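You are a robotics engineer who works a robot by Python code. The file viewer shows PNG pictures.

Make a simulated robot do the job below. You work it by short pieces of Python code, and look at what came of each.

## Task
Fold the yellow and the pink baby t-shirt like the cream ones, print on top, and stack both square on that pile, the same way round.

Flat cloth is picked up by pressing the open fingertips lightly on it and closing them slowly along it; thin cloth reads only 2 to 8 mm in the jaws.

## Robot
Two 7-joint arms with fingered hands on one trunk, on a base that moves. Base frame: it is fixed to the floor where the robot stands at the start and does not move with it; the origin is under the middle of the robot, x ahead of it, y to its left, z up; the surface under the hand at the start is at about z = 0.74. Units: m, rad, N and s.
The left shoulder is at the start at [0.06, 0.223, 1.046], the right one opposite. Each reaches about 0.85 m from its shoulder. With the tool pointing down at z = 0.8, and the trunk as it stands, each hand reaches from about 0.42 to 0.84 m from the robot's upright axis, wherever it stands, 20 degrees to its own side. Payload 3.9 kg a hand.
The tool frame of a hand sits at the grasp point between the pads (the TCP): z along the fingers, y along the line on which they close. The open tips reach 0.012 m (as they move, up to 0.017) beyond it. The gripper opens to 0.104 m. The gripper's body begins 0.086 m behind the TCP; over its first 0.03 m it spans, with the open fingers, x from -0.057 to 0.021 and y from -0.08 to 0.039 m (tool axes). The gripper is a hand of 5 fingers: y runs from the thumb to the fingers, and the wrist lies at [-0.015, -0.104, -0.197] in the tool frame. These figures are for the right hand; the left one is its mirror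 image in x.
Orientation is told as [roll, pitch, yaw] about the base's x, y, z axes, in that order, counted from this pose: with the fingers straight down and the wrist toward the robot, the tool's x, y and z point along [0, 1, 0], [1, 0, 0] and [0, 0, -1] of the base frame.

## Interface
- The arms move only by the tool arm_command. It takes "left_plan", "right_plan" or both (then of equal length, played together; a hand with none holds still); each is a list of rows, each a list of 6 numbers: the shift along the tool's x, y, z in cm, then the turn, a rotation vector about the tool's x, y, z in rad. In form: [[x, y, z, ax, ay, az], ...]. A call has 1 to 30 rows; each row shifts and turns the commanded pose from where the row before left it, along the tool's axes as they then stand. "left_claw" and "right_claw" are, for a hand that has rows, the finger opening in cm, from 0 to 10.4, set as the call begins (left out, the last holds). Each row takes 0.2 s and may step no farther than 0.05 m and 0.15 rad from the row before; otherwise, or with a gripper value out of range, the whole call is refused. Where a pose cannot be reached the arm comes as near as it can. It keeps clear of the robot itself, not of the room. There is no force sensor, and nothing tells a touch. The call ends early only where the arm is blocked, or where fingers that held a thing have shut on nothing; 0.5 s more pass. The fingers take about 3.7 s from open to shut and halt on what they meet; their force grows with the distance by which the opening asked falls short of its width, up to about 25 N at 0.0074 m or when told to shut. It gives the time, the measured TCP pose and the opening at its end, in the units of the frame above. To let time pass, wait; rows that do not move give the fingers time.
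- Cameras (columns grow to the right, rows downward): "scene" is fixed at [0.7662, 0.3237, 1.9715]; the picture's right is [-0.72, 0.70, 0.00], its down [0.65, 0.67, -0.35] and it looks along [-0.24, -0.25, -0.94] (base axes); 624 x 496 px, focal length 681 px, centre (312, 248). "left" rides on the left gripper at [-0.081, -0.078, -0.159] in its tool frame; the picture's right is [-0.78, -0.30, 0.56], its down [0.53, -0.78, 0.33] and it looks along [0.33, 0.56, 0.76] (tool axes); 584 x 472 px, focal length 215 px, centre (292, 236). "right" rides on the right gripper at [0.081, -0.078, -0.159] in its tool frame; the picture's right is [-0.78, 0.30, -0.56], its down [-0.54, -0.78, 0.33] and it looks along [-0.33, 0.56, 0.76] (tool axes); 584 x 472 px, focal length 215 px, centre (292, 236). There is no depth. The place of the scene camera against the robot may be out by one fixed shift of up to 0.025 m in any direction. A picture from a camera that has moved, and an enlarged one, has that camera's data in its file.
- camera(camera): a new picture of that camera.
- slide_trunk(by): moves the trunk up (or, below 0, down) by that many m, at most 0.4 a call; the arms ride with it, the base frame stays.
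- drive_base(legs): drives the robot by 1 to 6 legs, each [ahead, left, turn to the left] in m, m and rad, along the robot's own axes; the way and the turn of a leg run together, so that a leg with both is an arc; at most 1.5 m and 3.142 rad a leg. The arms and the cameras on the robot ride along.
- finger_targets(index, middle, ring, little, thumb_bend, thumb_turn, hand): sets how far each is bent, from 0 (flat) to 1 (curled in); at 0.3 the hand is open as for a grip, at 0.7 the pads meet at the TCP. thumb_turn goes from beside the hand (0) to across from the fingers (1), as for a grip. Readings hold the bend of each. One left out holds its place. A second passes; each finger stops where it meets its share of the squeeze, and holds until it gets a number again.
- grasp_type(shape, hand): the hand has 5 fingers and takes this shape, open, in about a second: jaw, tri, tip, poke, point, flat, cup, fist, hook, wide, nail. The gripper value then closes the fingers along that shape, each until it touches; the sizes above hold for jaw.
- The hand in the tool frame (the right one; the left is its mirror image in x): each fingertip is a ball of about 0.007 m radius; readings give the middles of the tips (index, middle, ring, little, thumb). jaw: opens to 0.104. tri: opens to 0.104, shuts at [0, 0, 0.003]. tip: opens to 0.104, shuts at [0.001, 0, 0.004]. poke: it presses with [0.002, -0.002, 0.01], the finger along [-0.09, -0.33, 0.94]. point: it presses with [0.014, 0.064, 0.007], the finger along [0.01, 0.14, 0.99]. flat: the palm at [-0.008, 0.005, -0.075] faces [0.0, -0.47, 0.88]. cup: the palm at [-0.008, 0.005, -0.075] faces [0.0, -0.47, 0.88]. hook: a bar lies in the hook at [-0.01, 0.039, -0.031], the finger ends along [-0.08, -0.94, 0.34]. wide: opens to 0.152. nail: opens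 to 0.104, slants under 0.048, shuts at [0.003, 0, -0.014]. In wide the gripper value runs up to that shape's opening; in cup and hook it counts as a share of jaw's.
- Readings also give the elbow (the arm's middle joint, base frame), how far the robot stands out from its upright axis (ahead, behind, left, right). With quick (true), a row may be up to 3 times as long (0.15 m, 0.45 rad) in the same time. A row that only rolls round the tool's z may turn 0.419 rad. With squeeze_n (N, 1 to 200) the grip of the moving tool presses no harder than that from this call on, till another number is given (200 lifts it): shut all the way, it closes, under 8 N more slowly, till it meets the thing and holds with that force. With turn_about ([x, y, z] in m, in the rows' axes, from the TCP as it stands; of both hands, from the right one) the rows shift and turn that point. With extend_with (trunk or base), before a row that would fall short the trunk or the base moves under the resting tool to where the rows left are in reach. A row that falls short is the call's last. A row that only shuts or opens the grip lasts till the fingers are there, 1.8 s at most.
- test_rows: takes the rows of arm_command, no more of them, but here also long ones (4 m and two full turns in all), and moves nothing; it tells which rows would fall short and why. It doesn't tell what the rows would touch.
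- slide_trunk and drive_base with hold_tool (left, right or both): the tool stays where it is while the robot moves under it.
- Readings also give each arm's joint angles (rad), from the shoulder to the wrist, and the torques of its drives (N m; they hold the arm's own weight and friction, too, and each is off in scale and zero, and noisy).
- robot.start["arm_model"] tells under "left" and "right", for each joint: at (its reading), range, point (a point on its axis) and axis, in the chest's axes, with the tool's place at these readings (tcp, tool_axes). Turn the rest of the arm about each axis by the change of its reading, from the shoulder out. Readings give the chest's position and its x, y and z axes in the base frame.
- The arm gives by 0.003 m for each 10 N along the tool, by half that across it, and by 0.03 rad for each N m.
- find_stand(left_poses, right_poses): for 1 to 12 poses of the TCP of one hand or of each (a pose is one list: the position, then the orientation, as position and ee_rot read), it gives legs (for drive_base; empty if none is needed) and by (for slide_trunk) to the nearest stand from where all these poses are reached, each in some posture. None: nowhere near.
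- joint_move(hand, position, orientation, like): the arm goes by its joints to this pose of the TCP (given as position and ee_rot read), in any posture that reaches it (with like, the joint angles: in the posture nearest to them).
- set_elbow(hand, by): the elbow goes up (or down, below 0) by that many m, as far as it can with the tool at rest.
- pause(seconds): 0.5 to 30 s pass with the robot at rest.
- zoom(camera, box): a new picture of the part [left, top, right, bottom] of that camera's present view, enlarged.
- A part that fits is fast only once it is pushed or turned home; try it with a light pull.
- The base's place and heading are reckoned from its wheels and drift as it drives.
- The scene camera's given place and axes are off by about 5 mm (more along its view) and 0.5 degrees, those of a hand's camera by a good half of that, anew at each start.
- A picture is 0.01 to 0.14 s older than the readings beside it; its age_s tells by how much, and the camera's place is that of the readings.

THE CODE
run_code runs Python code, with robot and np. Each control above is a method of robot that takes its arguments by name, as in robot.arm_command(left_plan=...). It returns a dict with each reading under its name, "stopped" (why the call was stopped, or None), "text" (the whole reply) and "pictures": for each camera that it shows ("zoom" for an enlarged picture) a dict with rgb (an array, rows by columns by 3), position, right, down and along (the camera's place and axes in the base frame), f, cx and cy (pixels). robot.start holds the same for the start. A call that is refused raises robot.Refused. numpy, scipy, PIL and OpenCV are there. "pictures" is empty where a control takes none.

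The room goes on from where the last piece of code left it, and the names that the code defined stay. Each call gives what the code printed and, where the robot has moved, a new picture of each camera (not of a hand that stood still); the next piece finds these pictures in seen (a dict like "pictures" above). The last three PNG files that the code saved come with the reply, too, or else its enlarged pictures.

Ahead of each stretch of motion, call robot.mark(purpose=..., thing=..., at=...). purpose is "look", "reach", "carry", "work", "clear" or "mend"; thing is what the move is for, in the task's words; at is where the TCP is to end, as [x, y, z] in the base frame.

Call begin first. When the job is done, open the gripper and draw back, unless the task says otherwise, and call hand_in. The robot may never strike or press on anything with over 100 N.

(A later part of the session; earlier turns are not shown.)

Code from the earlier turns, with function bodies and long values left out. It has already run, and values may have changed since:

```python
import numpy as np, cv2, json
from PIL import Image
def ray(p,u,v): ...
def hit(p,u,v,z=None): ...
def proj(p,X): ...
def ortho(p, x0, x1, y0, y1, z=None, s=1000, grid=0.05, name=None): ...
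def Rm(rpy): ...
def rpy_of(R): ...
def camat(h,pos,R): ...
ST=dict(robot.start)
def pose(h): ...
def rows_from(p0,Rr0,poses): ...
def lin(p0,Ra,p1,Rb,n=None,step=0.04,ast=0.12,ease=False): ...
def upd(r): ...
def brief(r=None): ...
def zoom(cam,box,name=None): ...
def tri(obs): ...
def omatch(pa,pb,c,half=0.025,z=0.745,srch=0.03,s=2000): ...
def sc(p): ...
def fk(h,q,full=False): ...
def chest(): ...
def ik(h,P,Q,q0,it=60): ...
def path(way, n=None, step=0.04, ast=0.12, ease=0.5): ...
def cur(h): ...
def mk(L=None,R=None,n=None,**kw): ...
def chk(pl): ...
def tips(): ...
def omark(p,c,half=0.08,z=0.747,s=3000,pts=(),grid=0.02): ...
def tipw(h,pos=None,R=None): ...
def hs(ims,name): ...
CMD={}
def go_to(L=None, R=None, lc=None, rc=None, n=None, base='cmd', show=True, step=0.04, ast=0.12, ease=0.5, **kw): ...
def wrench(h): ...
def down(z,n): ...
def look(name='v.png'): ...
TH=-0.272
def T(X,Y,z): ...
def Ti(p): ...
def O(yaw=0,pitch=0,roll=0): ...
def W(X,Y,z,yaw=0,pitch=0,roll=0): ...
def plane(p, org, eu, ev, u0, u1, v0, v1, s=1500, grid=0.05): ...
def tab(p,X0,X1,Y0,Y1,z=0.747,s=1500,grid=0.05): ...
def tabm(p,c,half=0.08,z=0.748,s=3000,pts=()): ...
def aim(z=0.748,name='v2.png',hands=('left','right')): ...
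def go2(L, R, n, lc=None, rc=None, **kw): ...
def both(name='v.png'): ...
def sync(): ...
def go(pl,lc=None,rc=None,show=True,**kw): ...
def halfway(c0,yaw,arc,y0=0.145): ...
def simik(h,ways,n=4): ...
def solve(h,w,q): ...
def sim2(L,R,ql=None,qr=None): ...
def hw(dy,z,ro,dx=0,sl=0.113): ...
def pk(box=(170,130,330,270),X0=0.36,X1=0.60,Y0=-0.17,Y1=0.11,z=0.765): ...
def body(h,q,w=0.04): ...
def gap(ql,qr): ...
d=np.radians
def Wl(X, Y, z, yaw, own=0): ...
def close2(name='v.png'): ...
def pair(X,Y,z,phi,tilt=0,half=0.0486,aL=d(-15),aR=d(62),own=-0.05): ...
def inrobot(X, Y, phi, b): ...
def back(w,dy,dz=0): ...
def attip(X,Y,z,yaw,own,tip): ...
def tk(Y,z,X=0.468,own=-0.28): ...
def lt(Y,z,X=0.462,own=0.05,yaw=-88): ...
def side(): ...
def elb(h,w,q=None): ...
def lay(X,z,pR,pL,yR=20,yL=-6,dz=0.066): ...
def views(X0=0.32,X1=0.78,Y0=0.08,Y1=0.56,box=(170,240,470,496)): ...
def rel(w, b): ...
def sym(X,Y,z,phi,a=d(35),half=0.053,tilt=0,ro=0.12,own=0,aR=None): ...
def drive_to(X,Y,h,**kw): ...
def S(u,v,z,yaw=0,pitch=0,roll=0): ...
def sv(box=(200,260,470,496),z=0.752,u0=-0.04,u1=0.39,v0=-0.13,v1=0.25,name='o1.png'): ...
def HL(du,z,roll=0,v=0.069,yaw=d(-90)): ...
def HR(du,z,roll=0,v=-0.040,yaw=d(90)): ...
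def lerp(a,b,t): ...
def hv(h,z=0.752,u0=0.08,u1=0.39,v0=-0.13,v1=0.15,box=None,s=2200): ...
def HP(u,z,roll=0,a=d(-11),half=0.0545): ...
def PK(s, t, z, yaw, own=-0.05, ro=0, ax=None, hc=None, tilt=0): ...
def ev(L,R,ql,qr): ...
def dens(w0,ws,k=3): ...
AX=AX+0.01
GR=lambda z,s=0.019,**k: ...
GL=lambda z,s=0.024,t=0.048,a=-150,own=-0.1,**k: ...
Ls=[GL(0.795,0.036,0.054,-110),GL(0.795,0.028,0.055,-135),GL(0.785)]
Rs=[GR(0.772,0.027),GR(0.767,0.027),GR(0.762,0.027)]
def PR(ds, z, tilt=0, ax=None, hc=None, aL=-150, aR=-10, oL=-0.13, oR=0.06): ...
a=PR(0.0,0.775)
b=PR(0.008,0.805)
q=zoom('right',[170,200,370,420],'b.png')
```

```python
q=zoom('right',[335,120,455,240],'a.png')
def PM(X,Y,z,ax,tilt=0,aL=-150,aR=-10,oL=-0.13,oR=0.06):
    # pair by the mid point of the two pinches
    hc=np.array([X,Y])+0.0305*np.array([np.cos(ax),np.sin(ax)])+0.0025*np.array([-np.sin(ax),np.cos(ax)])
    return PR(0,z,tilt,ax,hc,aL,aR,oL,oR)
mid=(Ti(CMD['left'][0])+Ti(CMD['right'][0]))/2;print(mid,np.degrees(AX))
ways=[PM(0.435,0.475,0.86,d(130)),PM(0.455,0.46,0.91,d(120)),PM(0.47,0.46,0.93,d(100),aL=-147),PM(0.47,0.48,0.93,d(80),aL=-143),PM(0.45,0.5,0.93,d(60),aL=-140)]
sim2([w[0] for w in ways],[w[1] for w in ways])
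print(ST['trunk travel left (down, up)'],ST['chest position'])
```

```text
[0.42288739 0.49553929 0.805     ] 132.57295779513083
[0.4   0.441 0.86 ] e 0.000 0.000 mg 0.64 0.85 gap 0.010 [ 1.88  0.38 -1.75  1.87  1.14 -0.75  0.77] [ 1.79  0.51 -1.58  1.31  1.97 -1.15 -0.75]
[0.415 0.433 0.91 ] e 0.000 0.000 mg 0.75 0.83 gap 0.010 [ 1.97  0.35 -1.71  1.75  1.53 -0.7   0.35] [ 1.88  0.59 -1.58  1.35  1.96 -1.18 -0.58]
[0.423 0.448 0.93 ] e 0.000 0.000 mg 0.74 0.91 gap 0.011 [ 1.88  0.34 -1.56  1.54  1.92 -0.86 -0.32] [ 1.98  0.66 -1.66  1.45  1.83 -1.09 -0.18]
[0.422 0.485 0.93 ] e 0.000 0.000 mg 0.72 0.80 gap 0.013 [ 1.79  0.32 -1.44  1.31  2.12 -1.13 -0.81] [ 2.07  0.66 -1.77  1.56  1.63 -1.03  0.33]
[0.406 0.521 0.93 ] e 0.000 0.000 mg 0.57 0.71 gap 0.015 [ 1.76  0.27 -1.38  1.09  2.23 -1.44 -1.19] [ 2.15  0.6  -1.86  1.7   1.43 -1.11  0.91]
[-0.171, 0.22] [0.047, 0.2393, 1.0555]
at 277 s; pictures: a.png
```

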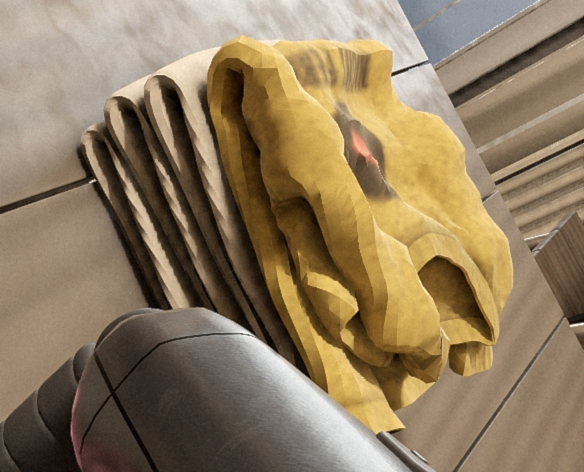

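```python
r=upd(robot.slide_trunk(by=0.11));brief(r);sync()
print(ST['chest position'],ST['stands out'],Ti(pose('left')[0]),Ti(pose('right')[0]))
q=zoom('left',[225,150,405,350],'a.png')
q=zoom('right',[170,200,370,420],'b.png')
qlN=np.array([1.6,0.6,-1.3,1.2,2.1,-1.5,-1.3]);qrN=np.array([1.8,0.3,-1.6,1.6,1.0,-1.3,1.2])
for b in((-0.05,0.88,d(-18)),(-0.05,0.92,d(-22)),(-0.06,0.85,d(-15))):
    print(b)
    for X,z,tl in((0.36,0.99,0),(0.38,0.94,0),(0.44,0.90,0.1),(0.485,0.85,0.2),(0.53,0.86,0)):
        w=PM(X,0.85,z,0,tl,aL=-138,aR=-10)
        print('  ',X,z,*ev(rel(w[0],b),rel(w[1],b),qlN,qrN))
```

```text
t 278.9 stop None
left [0.4995, 0.338, 0.9139] [0.0, -0.133, -0.578] w 0.0 elb [0.194, 0.672, 1.047]
right [0.583, 0.3888, 0.9131] [-0.002, 0.061, 1.868] w 0.0 elb [0.423, 0.098, 1.06]
[0.0136, 0.2244, 1.1684] [0.64, 0.38, 0.37, 0.39] [0.39032958 0.45976849 0.9139    ] [0.4571119  0.53113384 0.9131    ]
(-0.05, 0.88, np.float64(-0.3141592653589793))
   0.36 0.99 0.0 0.54 0.46 0.017 [ 1.4   0.92 -1.28  1.74  2.22 -1.47 -1.29] [ 1.73  0.14 -1.6   1.85  1.09 -1.55  1.57]
   0.38 0.94 0.0 0.56 0.53 0.017 [ 1.33  0.88 -1.32  1.63  2.17 -1.44 -1.41] [ 1.64  0.13 -1.68  1.78  0.99 -1.47  1.56]
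   0.44 0.9 0.0 0.4 0.42 0.017 [ 1.3   0.7  -1.33  1.19  2.2  -1.61 -1.62] [ 1.57  0.02 -1.69  1.41  1.06 -1.34  1.33]
   0.485 0.85 0.0 0.2 0.27 0.017 [ 1.31  0.42 -1.44  0.55  2.25 -1.81 -1.91] [ 1.47 -0.13 -1.7   0.98  1.14 -1.24  1.06]
   0.53 0.86 0.0 0.28 0.26 0.017 [ 1.36  0.41 -1.4   0.51  2.12 -1.73 -2.  ] [ 1.47 -0.14 -1.71  0.95  0.98 -1.11  1.14]
(-0.05, 0.92, np.float64(-0.3839724354387525))
   0.36 0.99 0.0 0.6 0.52 0.017 [ 1.41  0.92 -1.29  1.75  2.21 -1.41 -1.23] [ 1.73  0.19 -1.6   1.85  1.09 -1.49  1.47]
   0.38 0.94 0.0 0.62 0.57 0.017 [ 1.33  0.88 -1.32  1.65  2.16 -1.38 -1.34] [ 1.64  0.17 -1.67  1.77  0.99 -1.41  1.47]
   0.44 0.9 0.0 0.46 0.44 0.017 [ 1.29  0.72 -1.33  1.23  2.2  -1.55 -1.56] [ 1.57  0.04 -1.69  1.39  1.08 -1.29  1.23]
   0.485 0.85 0.0 0.27 0.26 0.017 [ 1.29  0.46 -1.4   0.63  2.25 -1.74 -1.84] [ 1.47 -0.14 -1.7   0.94  1.17 -1.21  0.96]
   0.53 0.86 0.0 0.34 0.25 0.017 [ 1.34  0.46 -1.37  0.61  2.12 -1.67 -1.91] [ 1.47 -0.15 -1.71  0.91  1.01 -1.06  1.04]
(-0.06, 0.85, np.float64(-0.2617993877991494))
   0.36 0.99 0.0 0.47 0.43 0.017 [ 1.41  0.9  -1.28  1.67  2.23 -1.54 -1.37] [ 1.73  0.1  -1.6   1.8   1.09 -1.57  1.61]
   0.38 0.94 0.0 0.49 0.49 0.017 [ 1.34  0.86 -1.32  1.56  2.18 -1.51 -1.48] [ 1.64  0.09 -1.67  1.73  0.99 -1.49  1.6 ]
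   0.44 0.9 0.0 0.33 0.39 0.017 [ 1.32  0.66 -1.36  1.09  2.2  -1.67 -1.7 ] [ 1.57 -0.01 -1.69  1.36  1.06 -1.36  1.36]
   0.485 0.85 0.002 0.08 0.24 0.016 [ 1.37  0.24 -1.81  0.2   2.52 -1.92 -2.13] [ 1.47 -0.17 -1.69  0.92  1.14 -1.26  1.08]
   0.53 0.86 0.004 0.21 0.22 0.014 [ 1.42  0.29 -1.65  0.27  2.31 -1.79 -2.17] [ 1.46 -0.18 -1.71  0.89  0.97 -1.13  1.16]
at 279 s; pictures: scene, right, left, a.png, b.png
```

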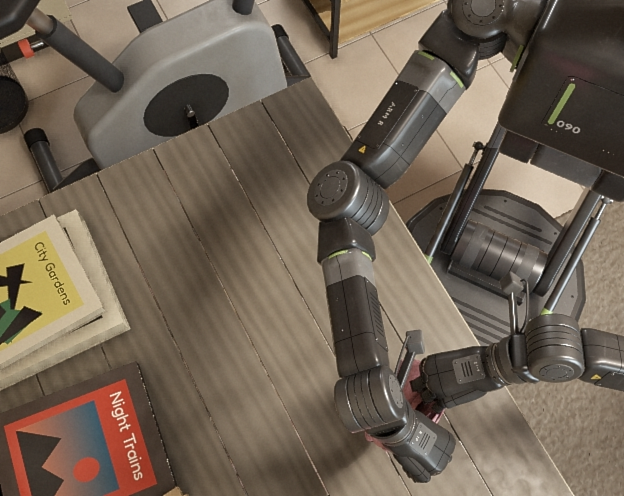

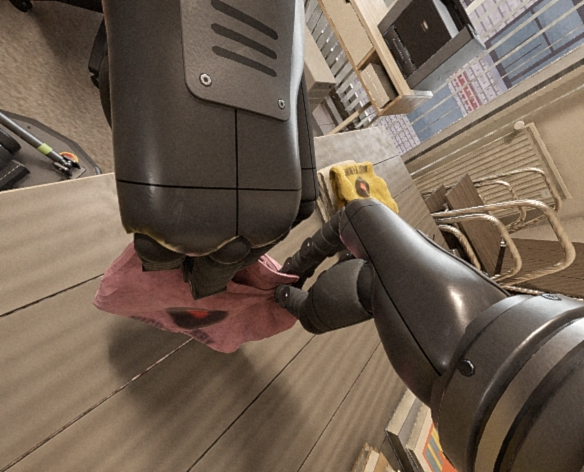

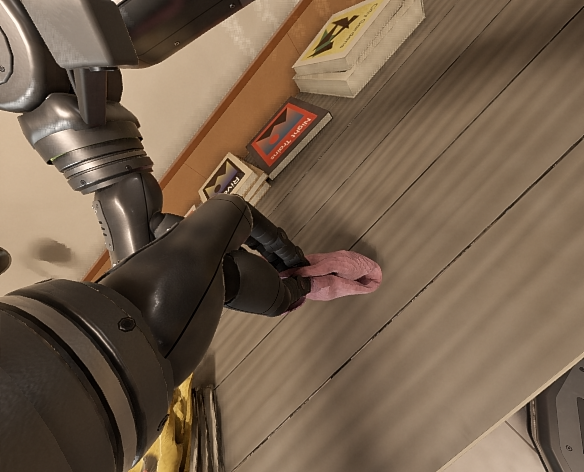

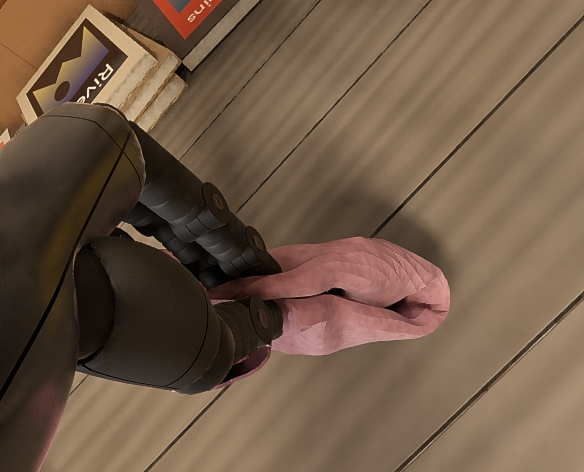

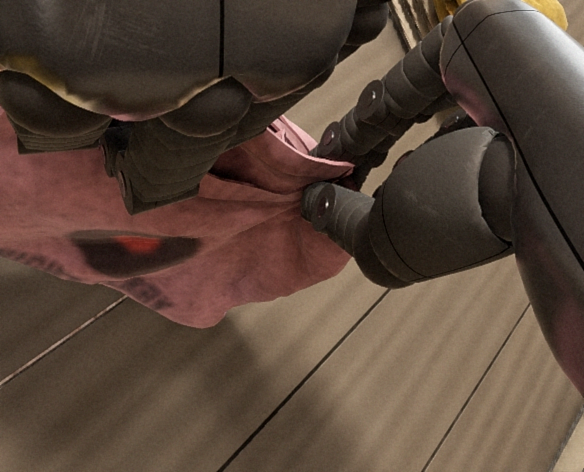

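```python
pl_=robot.camera(camera='left')['pictures']['left'];pr_=robot.camera(camera='right')['pictures']['right']
X,e=tri([(pl_,(382,274)),(pr_,(94,303))]);print(Ti(X).round(3),e)
mid=(Ti(CMD['left'][0])+Ti(CMD['right'][0]))/2
ea=np.array([np.cos(AX),np.sin(AX),0]);el=np.array([-np.sin(AX),np.cos(AX),0])
D=Ti(X)-mid;print('near fold corner',D@ea,D@el,D[2])
for z in(0.765,0.775,0.785):
    D=Ti(hit(pr_,232,351,z=z))-mid;print('far',z,round(D@ea,3),round(D@el,3))
B2=(-0.04,0.92,d(-22))
w=PM(0.375,0.85,1.0,0,0,aL=-138,aR=-10);wl,wr=rel(w[0],B2),rel(w[1],B2)
m=(Ti(wl[0])+Ti(wr[0]))/2;print(m,np.degrees(ST['robot x, y, heading'][2]-TH))
axf=ST['robot x, y, heading'][2]-TH+d(22)
ways=[PM(0.42,0.5,0.95,d(122),aL=-148),PM(0.38,0.515,0.985,d(100),aL=-145),PM(0.31,0.56,1.0,d(75),aL=-141),PM(m[0],m[1],1.0,axf,aL=-138)]
sim2([w[0] for w in ways],[w[1] for w in ways])
print(go2([w[0] for w in ways],[w[1] for w in ways],22,test=True))
```

```text
[0.393 0.401 0.789] [[1.1, -1.6], [3.0, -1.7]]
near fold corner -0.04821774865961127 0.08648879935289203 -0.12432566636628828
far 0.765 -0.072 -0.071
far 0.775 -0.071 -0.067
far 0.785 -0.07 -0.064
[0.23101246 0.56292396 1.        ] 35.80986219567645
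[0.381 0.471 0.95 ] e 0.000 0.000 mg 0.77 0.57 gap 0.011 [ 1.29  0.45 -1.27  1.74  1.19 -0.98  0.18] [ 1.28  0.29 -0.92  1.14  1.36 -1.44 -0.65]
[0.333 0.503 0.985] e 0.000 0.000 mg 0.78 0.58 gap 0.012 [ 1.33  0.59 -1.2   1.74  1.64 -1.06 -0.37] [ 1.28  0.35 -0.95  1.45  1.17 -1.43 -0.04]
[0.262 0.569 1.   ] e 0.000 0.000 mg 0.66 0.41 gap 0.015 [ 1.31  0.73 -1.1   1.65  1.99 -1.35 -0.93] [ 1.3   0.23 -1.04  1.65  0.87 -1.59  0.65]
[0.188 0.586 1.   ] e 0.000 0.000 mg 0.48 0.23 gap 0.017 [ 1.27  0.87 -1.06  1.73  2.12 -1.53 -1.16] [ 1.42  0.14 -1.26  1.83  0.85 -1.78  1.26]
left_plan 22 max step 1.79 0.064
right_plan 22 max step 1.5 0.076
every row is in reach
left fingertips at the last pose, as now bent (base frame): [[0.33, 0.507, 0.997], [0.347, 0.505, 0.998], [0.365, 0.51, 1.0], [0.38, 0.509, 1.013], [0.338, 0.523, 0.997]]
right fingertips at the last pose, as now bent (base frame): [[0.405, 0.451, 0.999], [0.411, 0.439, 0.998], [0.423, 0.423, 1.002], [0.434, 0.412, 1.013], [0.396, 0.44, 1.0]]
None
at 279 s; pictures: scene
```

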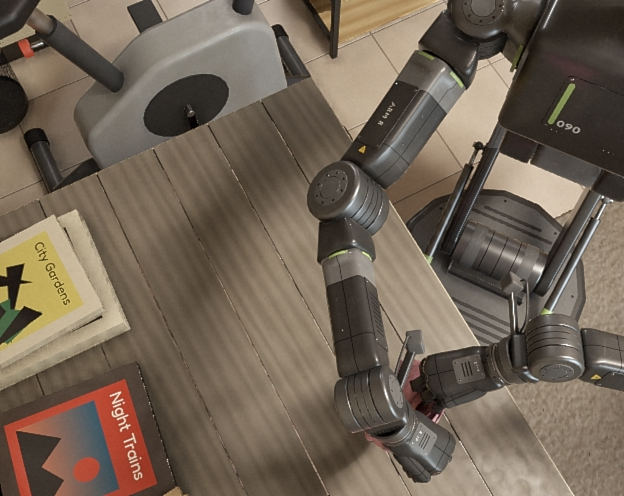

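```python
w=PM(0.42,0.85,0.995,0,0,aL=-138,aR=-10);wl,wr=rel(w[0],B2),rel(w[1],B2)
m=(Ti(wl[0])+Ti(wr[0]))/2;print(m)
ways=[PM(0.415,0.505,0.95,d(122),aL=-148),PM(0.38,0.53,0.98,d(100),aL=-145),PM(0.32,0.565,0.993,d(75),aL=-141),PM(m[0],m[1],0.995,axf,aL=-138)]
go2([w[0] for w in ways],[w[1] for w in ways],20)
print(ST['left_joint angles'],ST['right_joint angles'],ST['stands out'])
q=zoom('left',[225,150,405,350],'a.png')
q=zoom('right',[80,200,370,420],'b.png')
```

```text
[0.25498534 0.60100678 0.995     ]
t 283.8 stop None
left [0.3704, 0.5438, 0.9966] [0.002, -0.126, -1.669] w 0.0 elb [0.103, 0.758, 1.089]
right [0.4423, 0.4767, 0.9959] [-0.002, 0.056, 0.558] w 0.0 elb [0.42, 0.156, 1.102]
[1.251, 0.789, -0.993, 1.548, 2.068, -1.635, -1.236] [1.4, 0.08, -1.23, 1.648, 0.796, -1.714, 1.145] [0.56, 0.38, 0.5, 0.31]
at 284 s; pictures: scene, right, left, a.png, b.png
```

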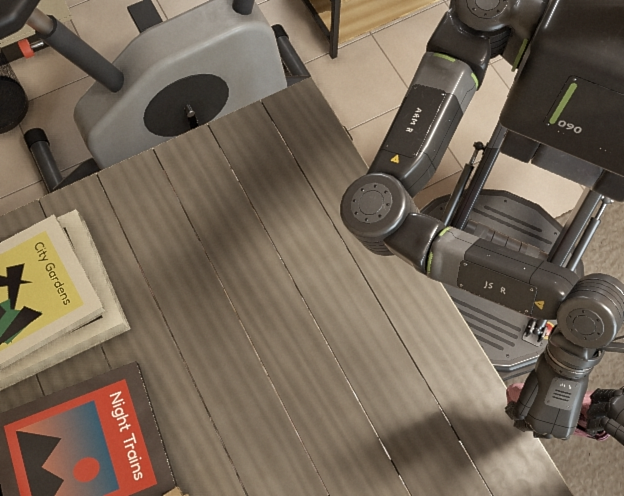

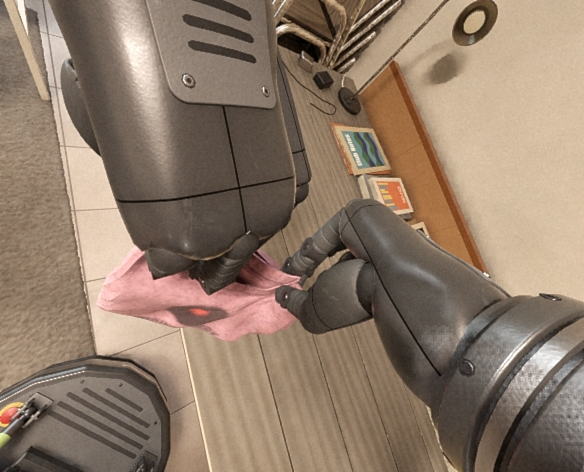

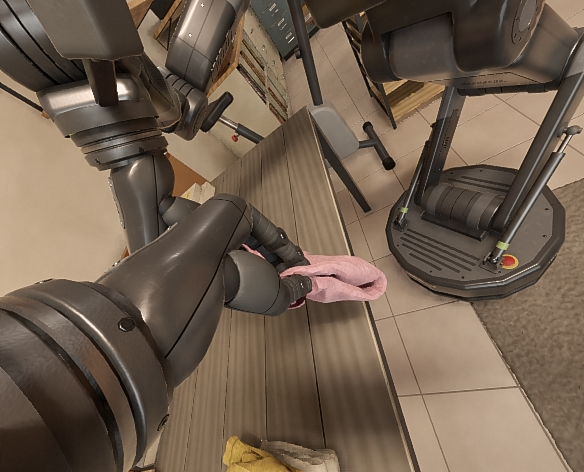

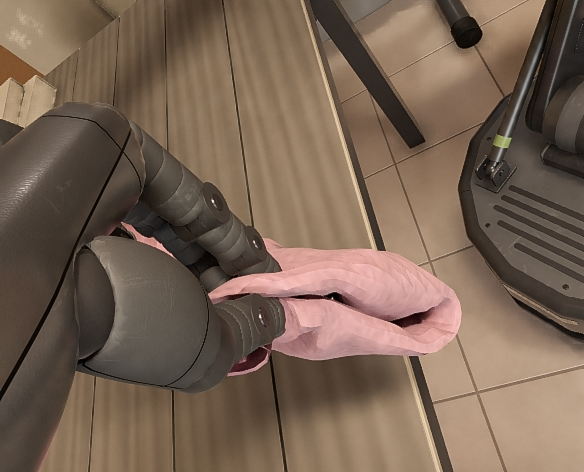

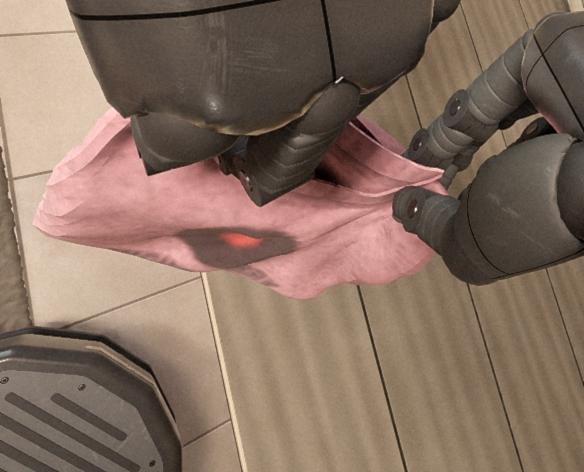

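```python
pl_=robot.camera(camera='left')['pictures']['left'];pr_=robot.camera(camera='right')['pictures']['right']
X,e=tri([(pl_,(386,280)),(pr_,(99,307))]);print(Ti(X).round(3),e)
print('lamp base',Ti(hit(pr_,349,100,z=0.75)).round(2))
for z in(1.1,1.2,1.3): print(z,Ti(hit(pr_,473,22,z=z)).round(2))
def legs_to(pts):
    B=Ti(np.array(ST['robot x, y, heading'][:2]))[:2];h0=ST['robot x, y, heading'][2]-TH;out=[]
    for X,Y,h in pts:
        dth=h-h0;a=-(h0+dth/2);dx,dy=X-B[0],Y-B[1];k=np.sinc(dth/2/np.pi)
        out.append([float((np.cos(a)*dx-np.sin(a)*dy)/k),float((np.sin(a)*dx+np.cos(a)*dy)/k),float(dth)]);B=(X,Y);h0=h
    return out
lg=legs_to([(-0.045,0.585,d(7)),B2]);print(lg)
```

```text
[0.159 0.603 0.869] [[1.2, -1.6], [2.5, -2.1]]
lamp base [0.98 1.18 0.75]
1.1 [1.92 1.64 1.1 ]
1.2 [-0.97 -0.13  1.2 ]
1.3 [-3.85 -1.89  1.3 ]
[[0.12798035458813423, 0.3145478201653439, -0.502826952360397], [-0.03918599582023748, 0.3363656478510755, -0.5061454830783556]]
at 284 s; pictures: none, as the robot has not moved
```

```python
r=upd(robot.drive_base(legs=lg));sync();brief(r)
print('base',Ti(np.array(ST['robot x, y, heading'][:2])),np.degrees(ST['robot x, y, heading'][2]-TH),Ti(pose('left')[0]),Ti(pose('right')[0]))
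ql_=zoom('left',[240,150,470,380],'a.png')
qr_=zoom('right',[80,200,370,440],'b.png')
```

```text
t 288.2 stop None
left [0.6479, 0.7355, 0.9954] [0.0, -0.131, -2.714] w 0.0 elb [0.696, 1.065, 1.092]
right [0.6262, 0.6395, 0.9957] [-0.002, 0.059, -0.485] w 0.0 elb [0.312, 0.474, 1.097]
base [-0.02971828  0.91910642  0.        ] -24.350706293059982 [0.426482   0.88252352 0.9954    ] [0.431371   0.78422302 0.9957    ]
at 289 s; pictures: scene, right, left, a.png, b.png
```

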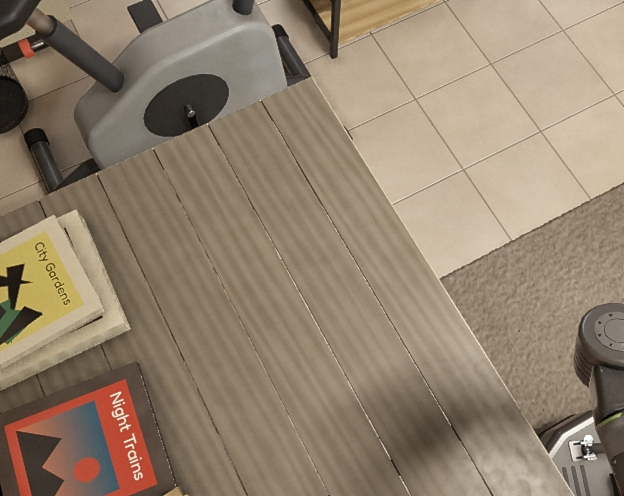

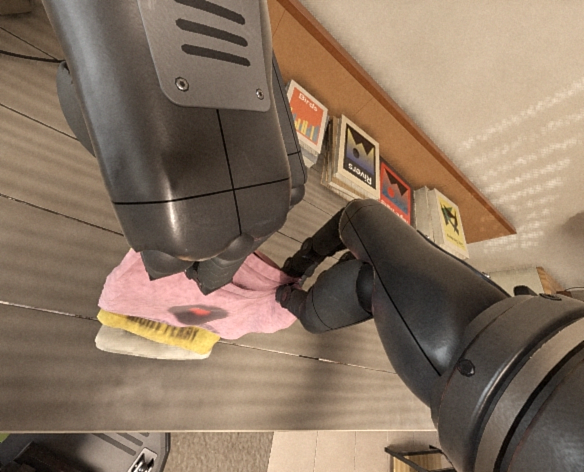

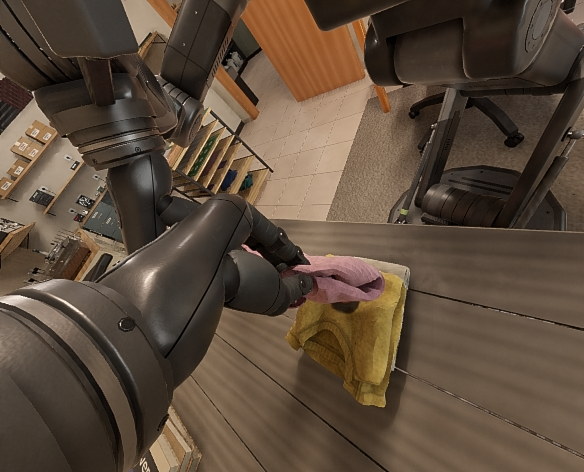

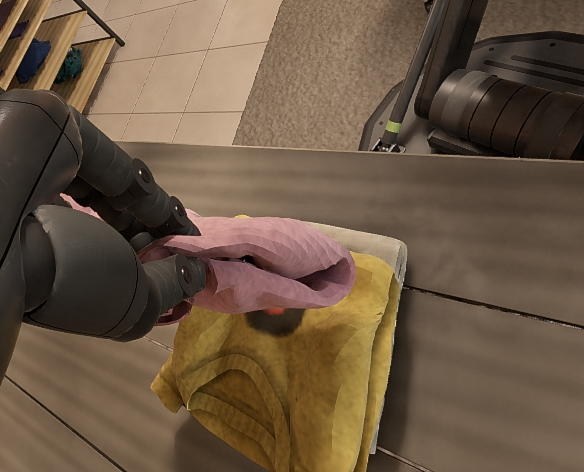

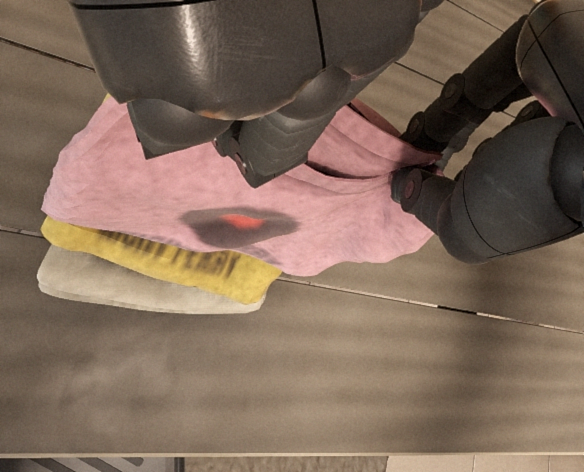

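```python
ql_=zoom('left',[260,225,450,425]);qr_=zoom('right',[70,230,330,400])
hs([tab(ql_,0.28,0.58,0.72,1.0,z=0.825,s=2400,grid=0.02),tab(qr_,0.28,0.58,0.72,1.0,z=0.825,s=2400,grid=0.02)],'a.png')
hs([tab(ql_,0.28,0.58,0.72,1.0,z=0.788,s=2400,grid=0.02),tab(qr_,0.28,0.58,0.72,1.0,z=0.788,s=2400,grid=0.02)],'b.png')
pl_=robot.camera(camera='left')['pictures']['left'];pr_=robot.camera(camera='right')['pictures']['right']
hs([tab(pl_,0.2,0.65,0.6,1.1,z=0.742,s=1400,grid=0.05),tab(pr_,0.2,0.65,0.6,1.1,z=0.742,s=1400,grid=0.05)],'c.png')
print(Ti(pl_['position']),Ti(pr_['position']))
X,e=tri([(pl_,(384,284)),(pr_,(99,307))]);print(Ti(X).round(3),e)
```

```text
[0.44804199 1.00584982 1.1434    ] [0.38029911 0.87576772 1.16      ]
[0.383 0.915 0.865] [[2.4, -3.3], [5.1, -4.4]]
at 289 s; pictures: a.png, b.png, c.png
```

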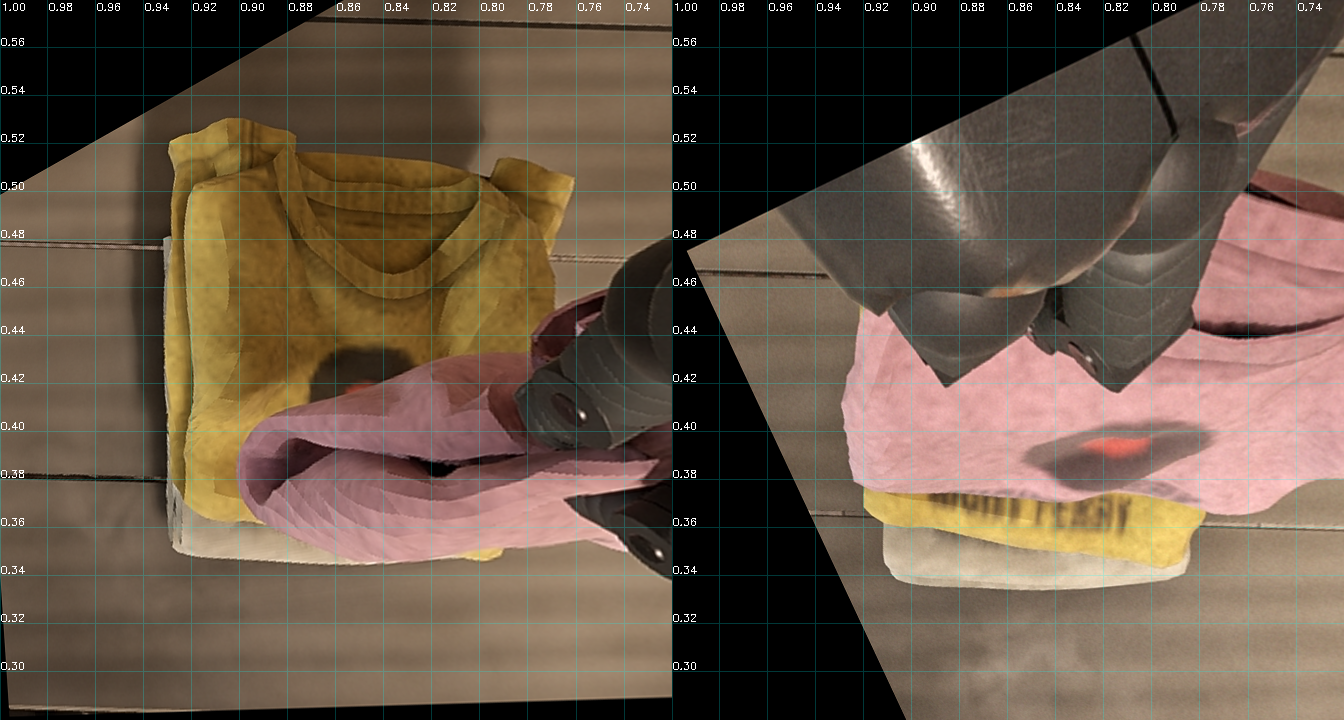

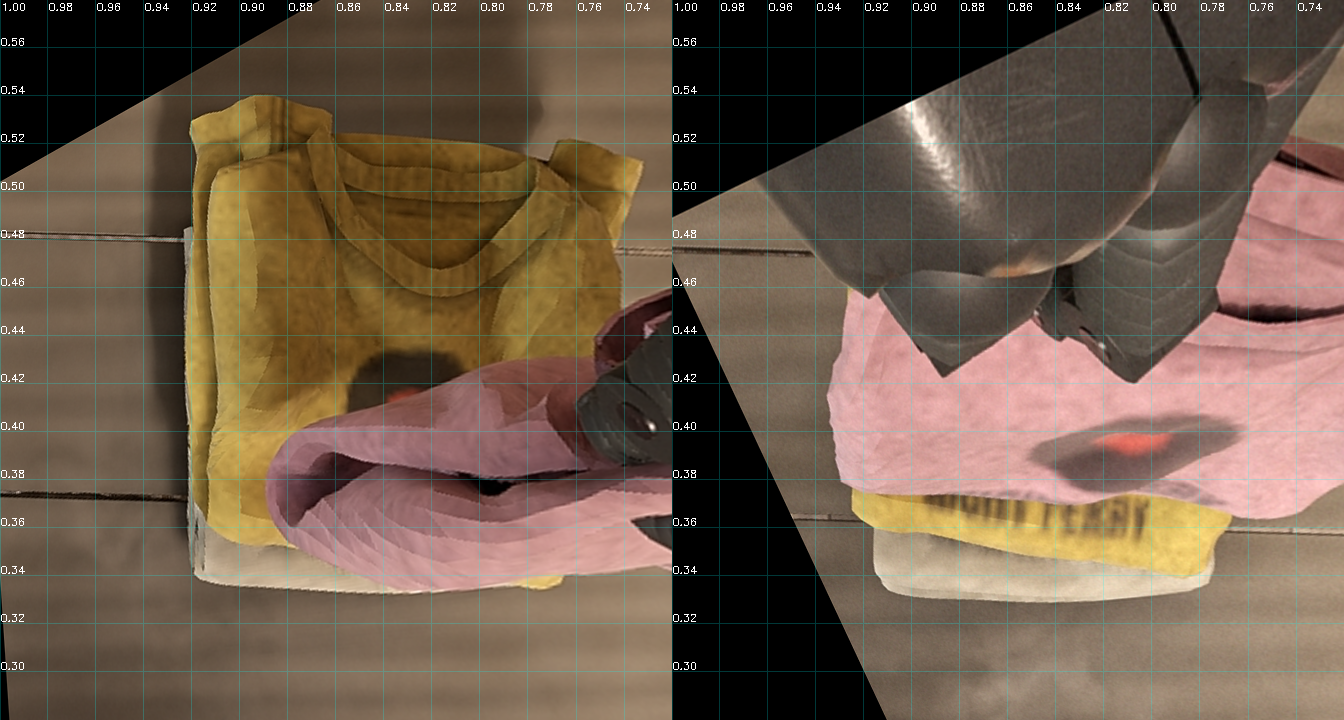

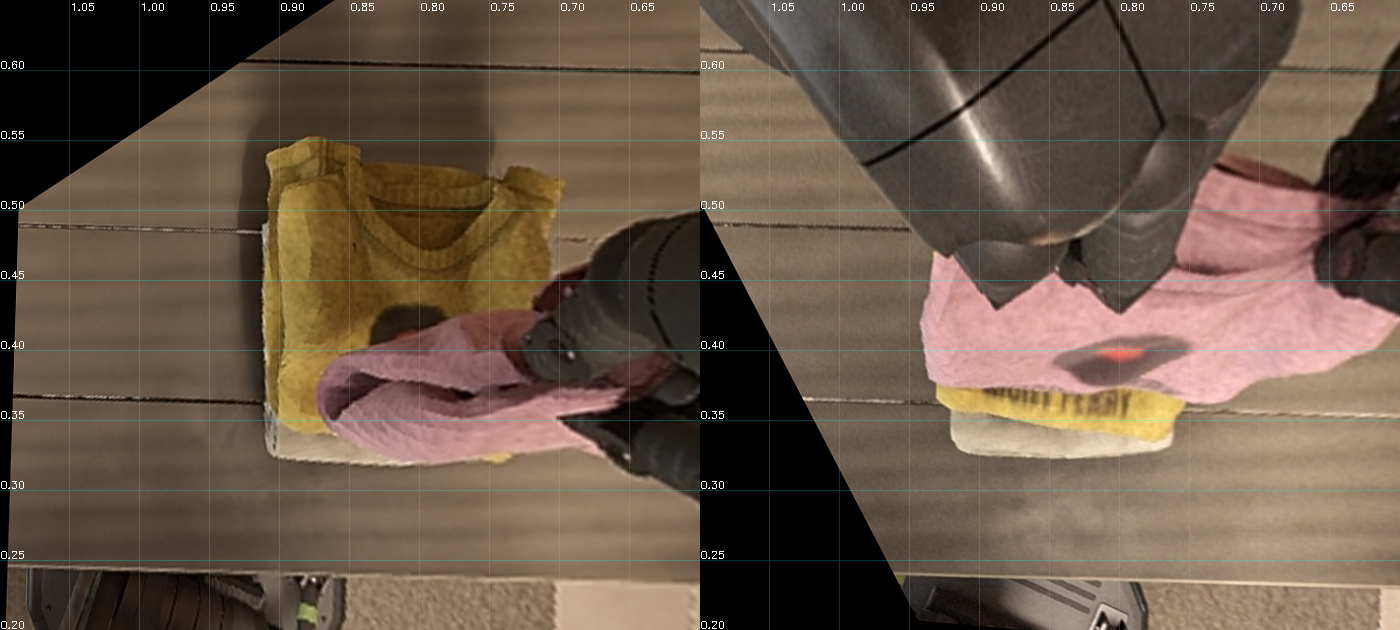

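```python
robot.mark(purpose="carry",thing="folded pink t-shirt onto the pile",at=[float(x) for x in T(0.478,0.844,0.846)])
AP=d(-1.5)
LD=[PM(0.414,0.835,0.972,d(-2),aL=-138),PM(0.424,0.837,0.952,AP,aL=-139),PM(0.448,0.84,0.922,AP,aL=-141),PM(0.468,0.843,0.885,AP,aL=-143),PM(0.478,0.844,0.847,AP,aL=-145)]
sim2([w[0] for w in LD],[w[1] for w in LD])
go2([w[0] for w in LD[:3]],[w[1] for w in LD[:3]],10)
def pv(z=0.835,bl=(235,190,475,450),br=(30,200,340,450),name='a.png'):
    a=zoom('left',bl);b=zoom('right',br)
    hs([tab(a,0.28,0.58,0.72,1.0,z=z,s=2400,grid=0.02),tab(b,0.28,0.58,0.72,1.0,z=z,s=2400,grid=0.02)],name);hs([a['rgb'],b['rgb']],'b.png');return a,b
a,b=pv()
```

```text
[0.412 0.884 0.972] e 0.000 0.000 mg 0.46 0.32 gap 0.017 [ 1.22  0.79 -1.02  1.7   2.02 -1.54 -1.13] [ 1.39  0.22 -1.29  1.86  0.82 -1.69  1.26]
[0.422 0.886 0.952] e 0.000 0.000 mg 0.46 0.37 gap 0.016 [ 1.19  0.78 -1.03  1.66  2.   -1.54 -1.2 ] [ 1.36  0.21 -1.32  1.82  0.79 -1.64  1.24]
[0.446 0.889 0.922] e 0.000 0.000 mg 0.43 0.46 gap 0.015 [ 1.17  0.75 -1.05  1.52  1.98 -1.58 -1.33] [ 1.33  0.17 -1.36  1.7   0.74 -1.55  1.21]
[0.466 0.892 0.885] e 0.000 0.000 mg 0.41 0.53 gap 0.013 [ 1.14  0.7  -1.08  1.38  1.94 -1.6  -1.48] [ 1.29  0.13 -1.4   1.59  0.69 -1.45  1.18]
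[0.476 0.893 0.847] e 0.000 0.000 mg 0.40 0.51 gap 0.012 [ 1.11  0.66 -1.1   1.27  1.91 -1.61 -1.6 ] [ 1.24  0.11 -1.44  1.5   0.64 -1.37  1.18]
t 292.6 stop None
left [0.664, 0.7343, 0.922] [-0.005, -0.127, -2.758] w 0.0 elb [0.687, 1.063, 1.062]
right [0.6428, 0.6382, 0.923] [0.0, 0.061, -0.476] w 0.0 elb [0.308, 0.484, 1.06]
at 293 s; pictures: scene, right, left, a.png, b.png
```

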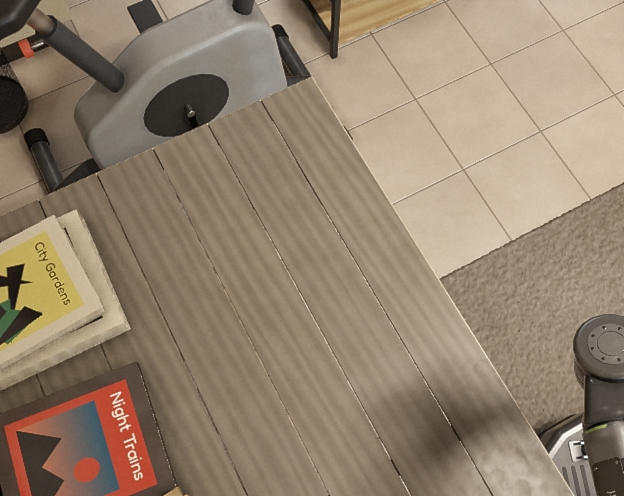

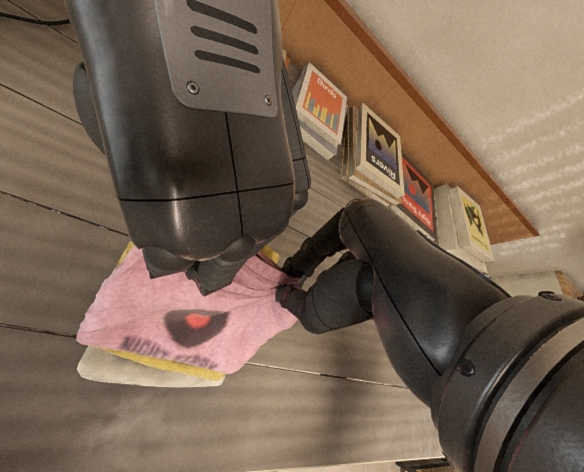

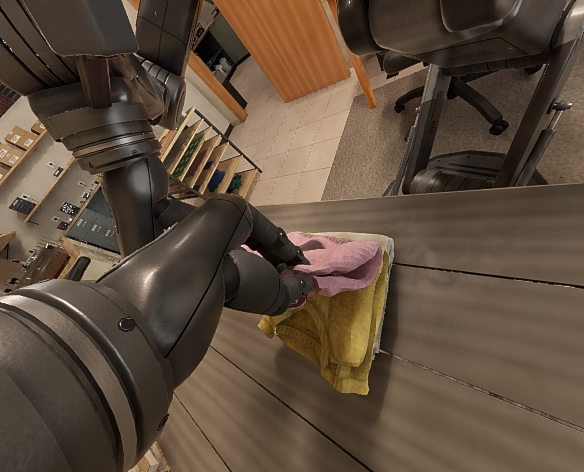

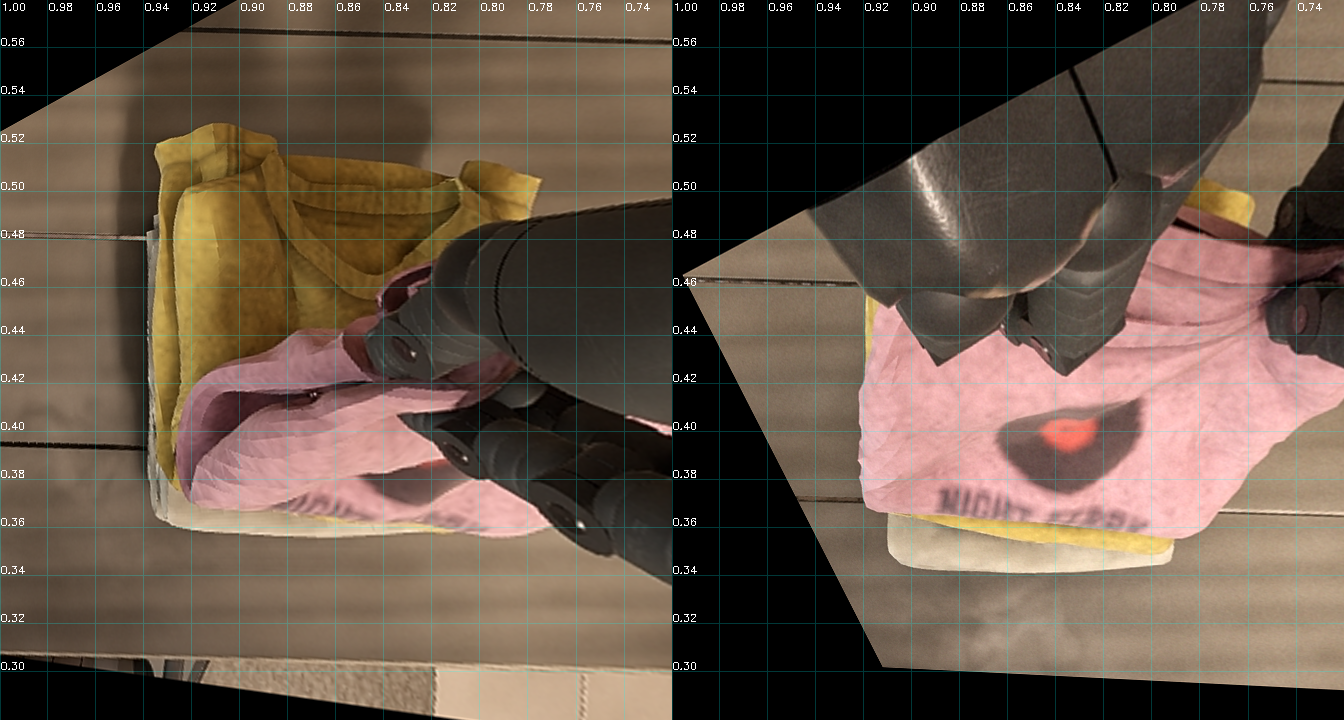

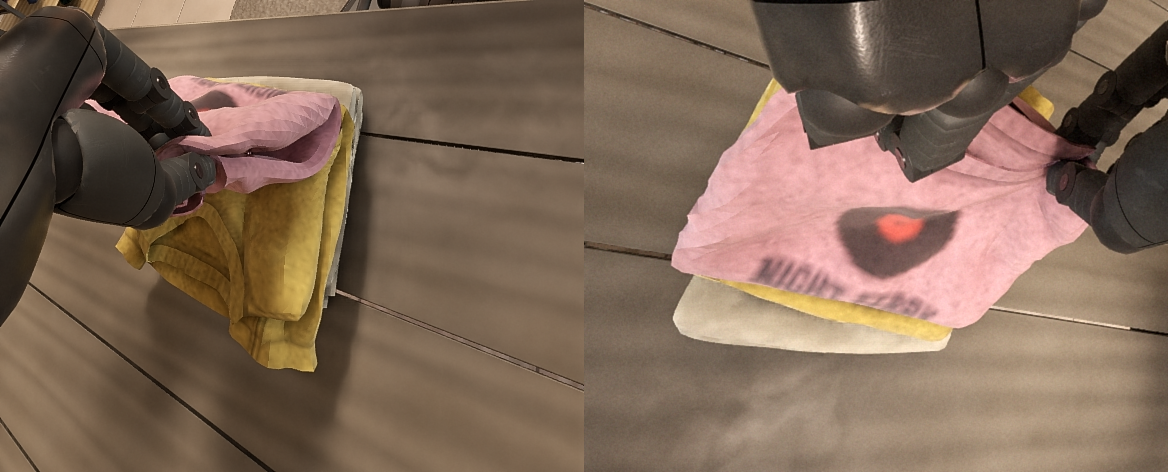

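```python
LD2=[PM(0.466,0.843,0.885,AP,aL=-143),PM(0.476,0.845,0.848,AP,aL=-145)]
go2([w[0] for w in LD2],[w[1] for w in LD2],8)
a,b=pv(0.84,br=(20,190,340,472))
```

```text
t 294.6 stop None
left [0.6924, 0.7312, 0.8486] [-0.002, -0.131, -2.829] w 0.0 elb [0.68, 1.042, 1.0421]
right [0.6709, 0.6355, 0.8488] [-0.002, 0.061, -0.476] w 0.0 elb [0.311, 0.503, 1.031]
at 295 s; pictures: scene, right, left, a.png, b.png
```

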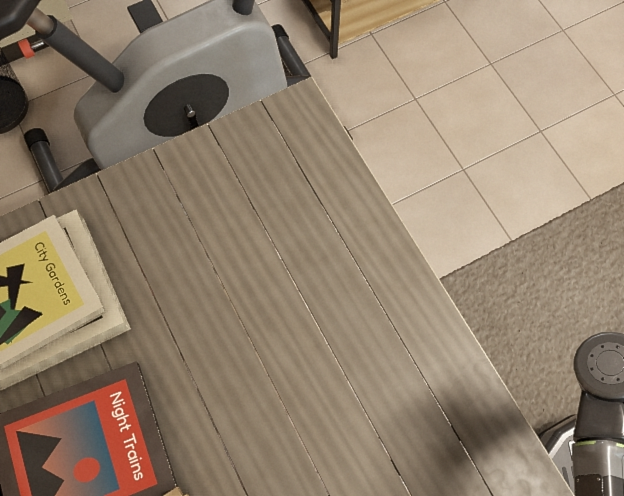

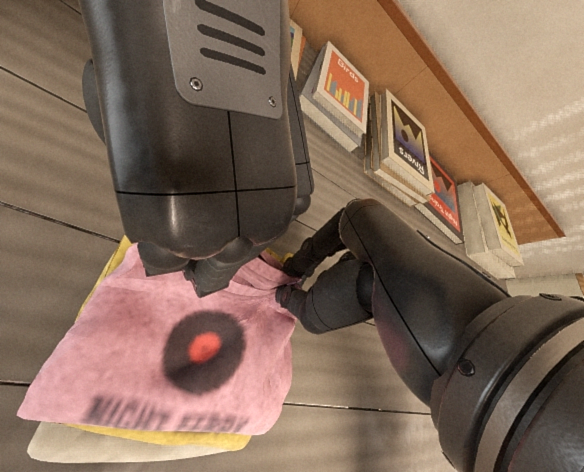

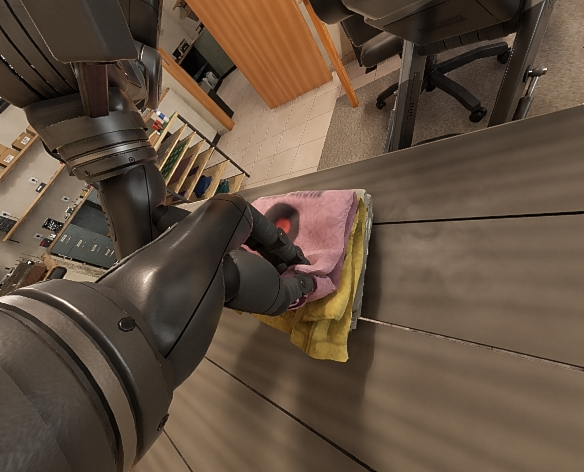

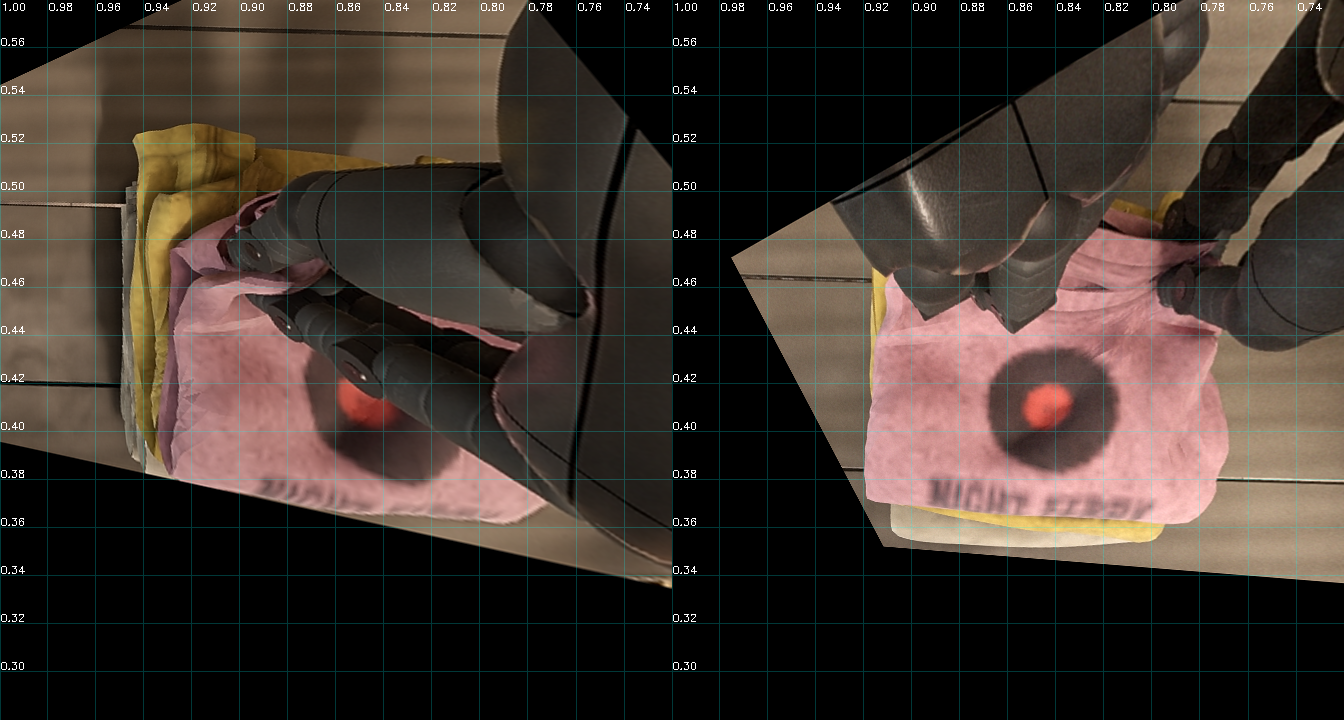

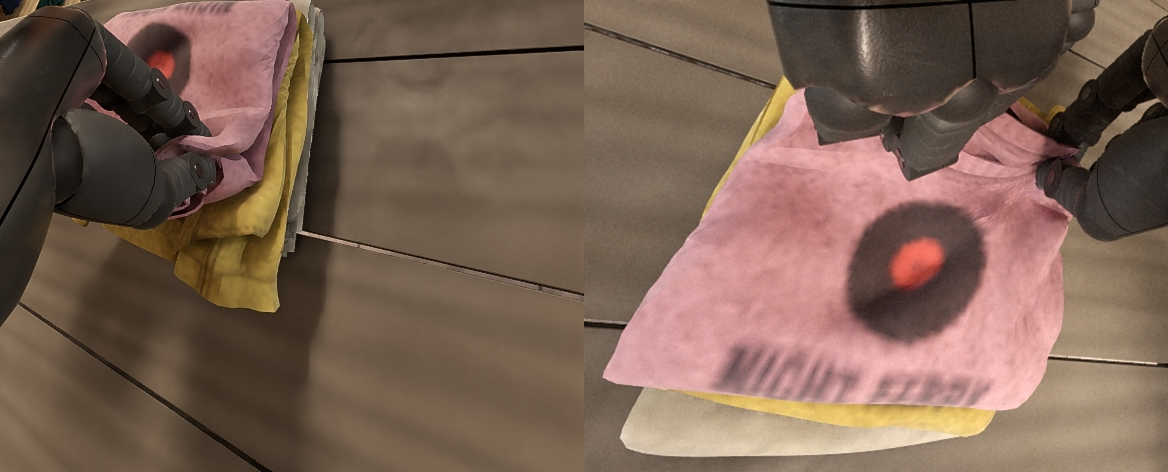

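```python
a2=zoom('left',[300,175,400,275],'c.png');b2=zoom('right',[0,370,290,472],'d.png')
Image.fromarray(qr_['rgb']).save('e.png')
print(Ti(a2['position']),Ti(b2['position']),Ti(qr_['position']))
```

```text
[0.50839493 1.01167844 0.997     ] [0.42486743 0.88570678 1.0132    ] [0.38029911 0.87576772 1.16      ]
at 295 s; pictures: c.png, d.png, e.png
```

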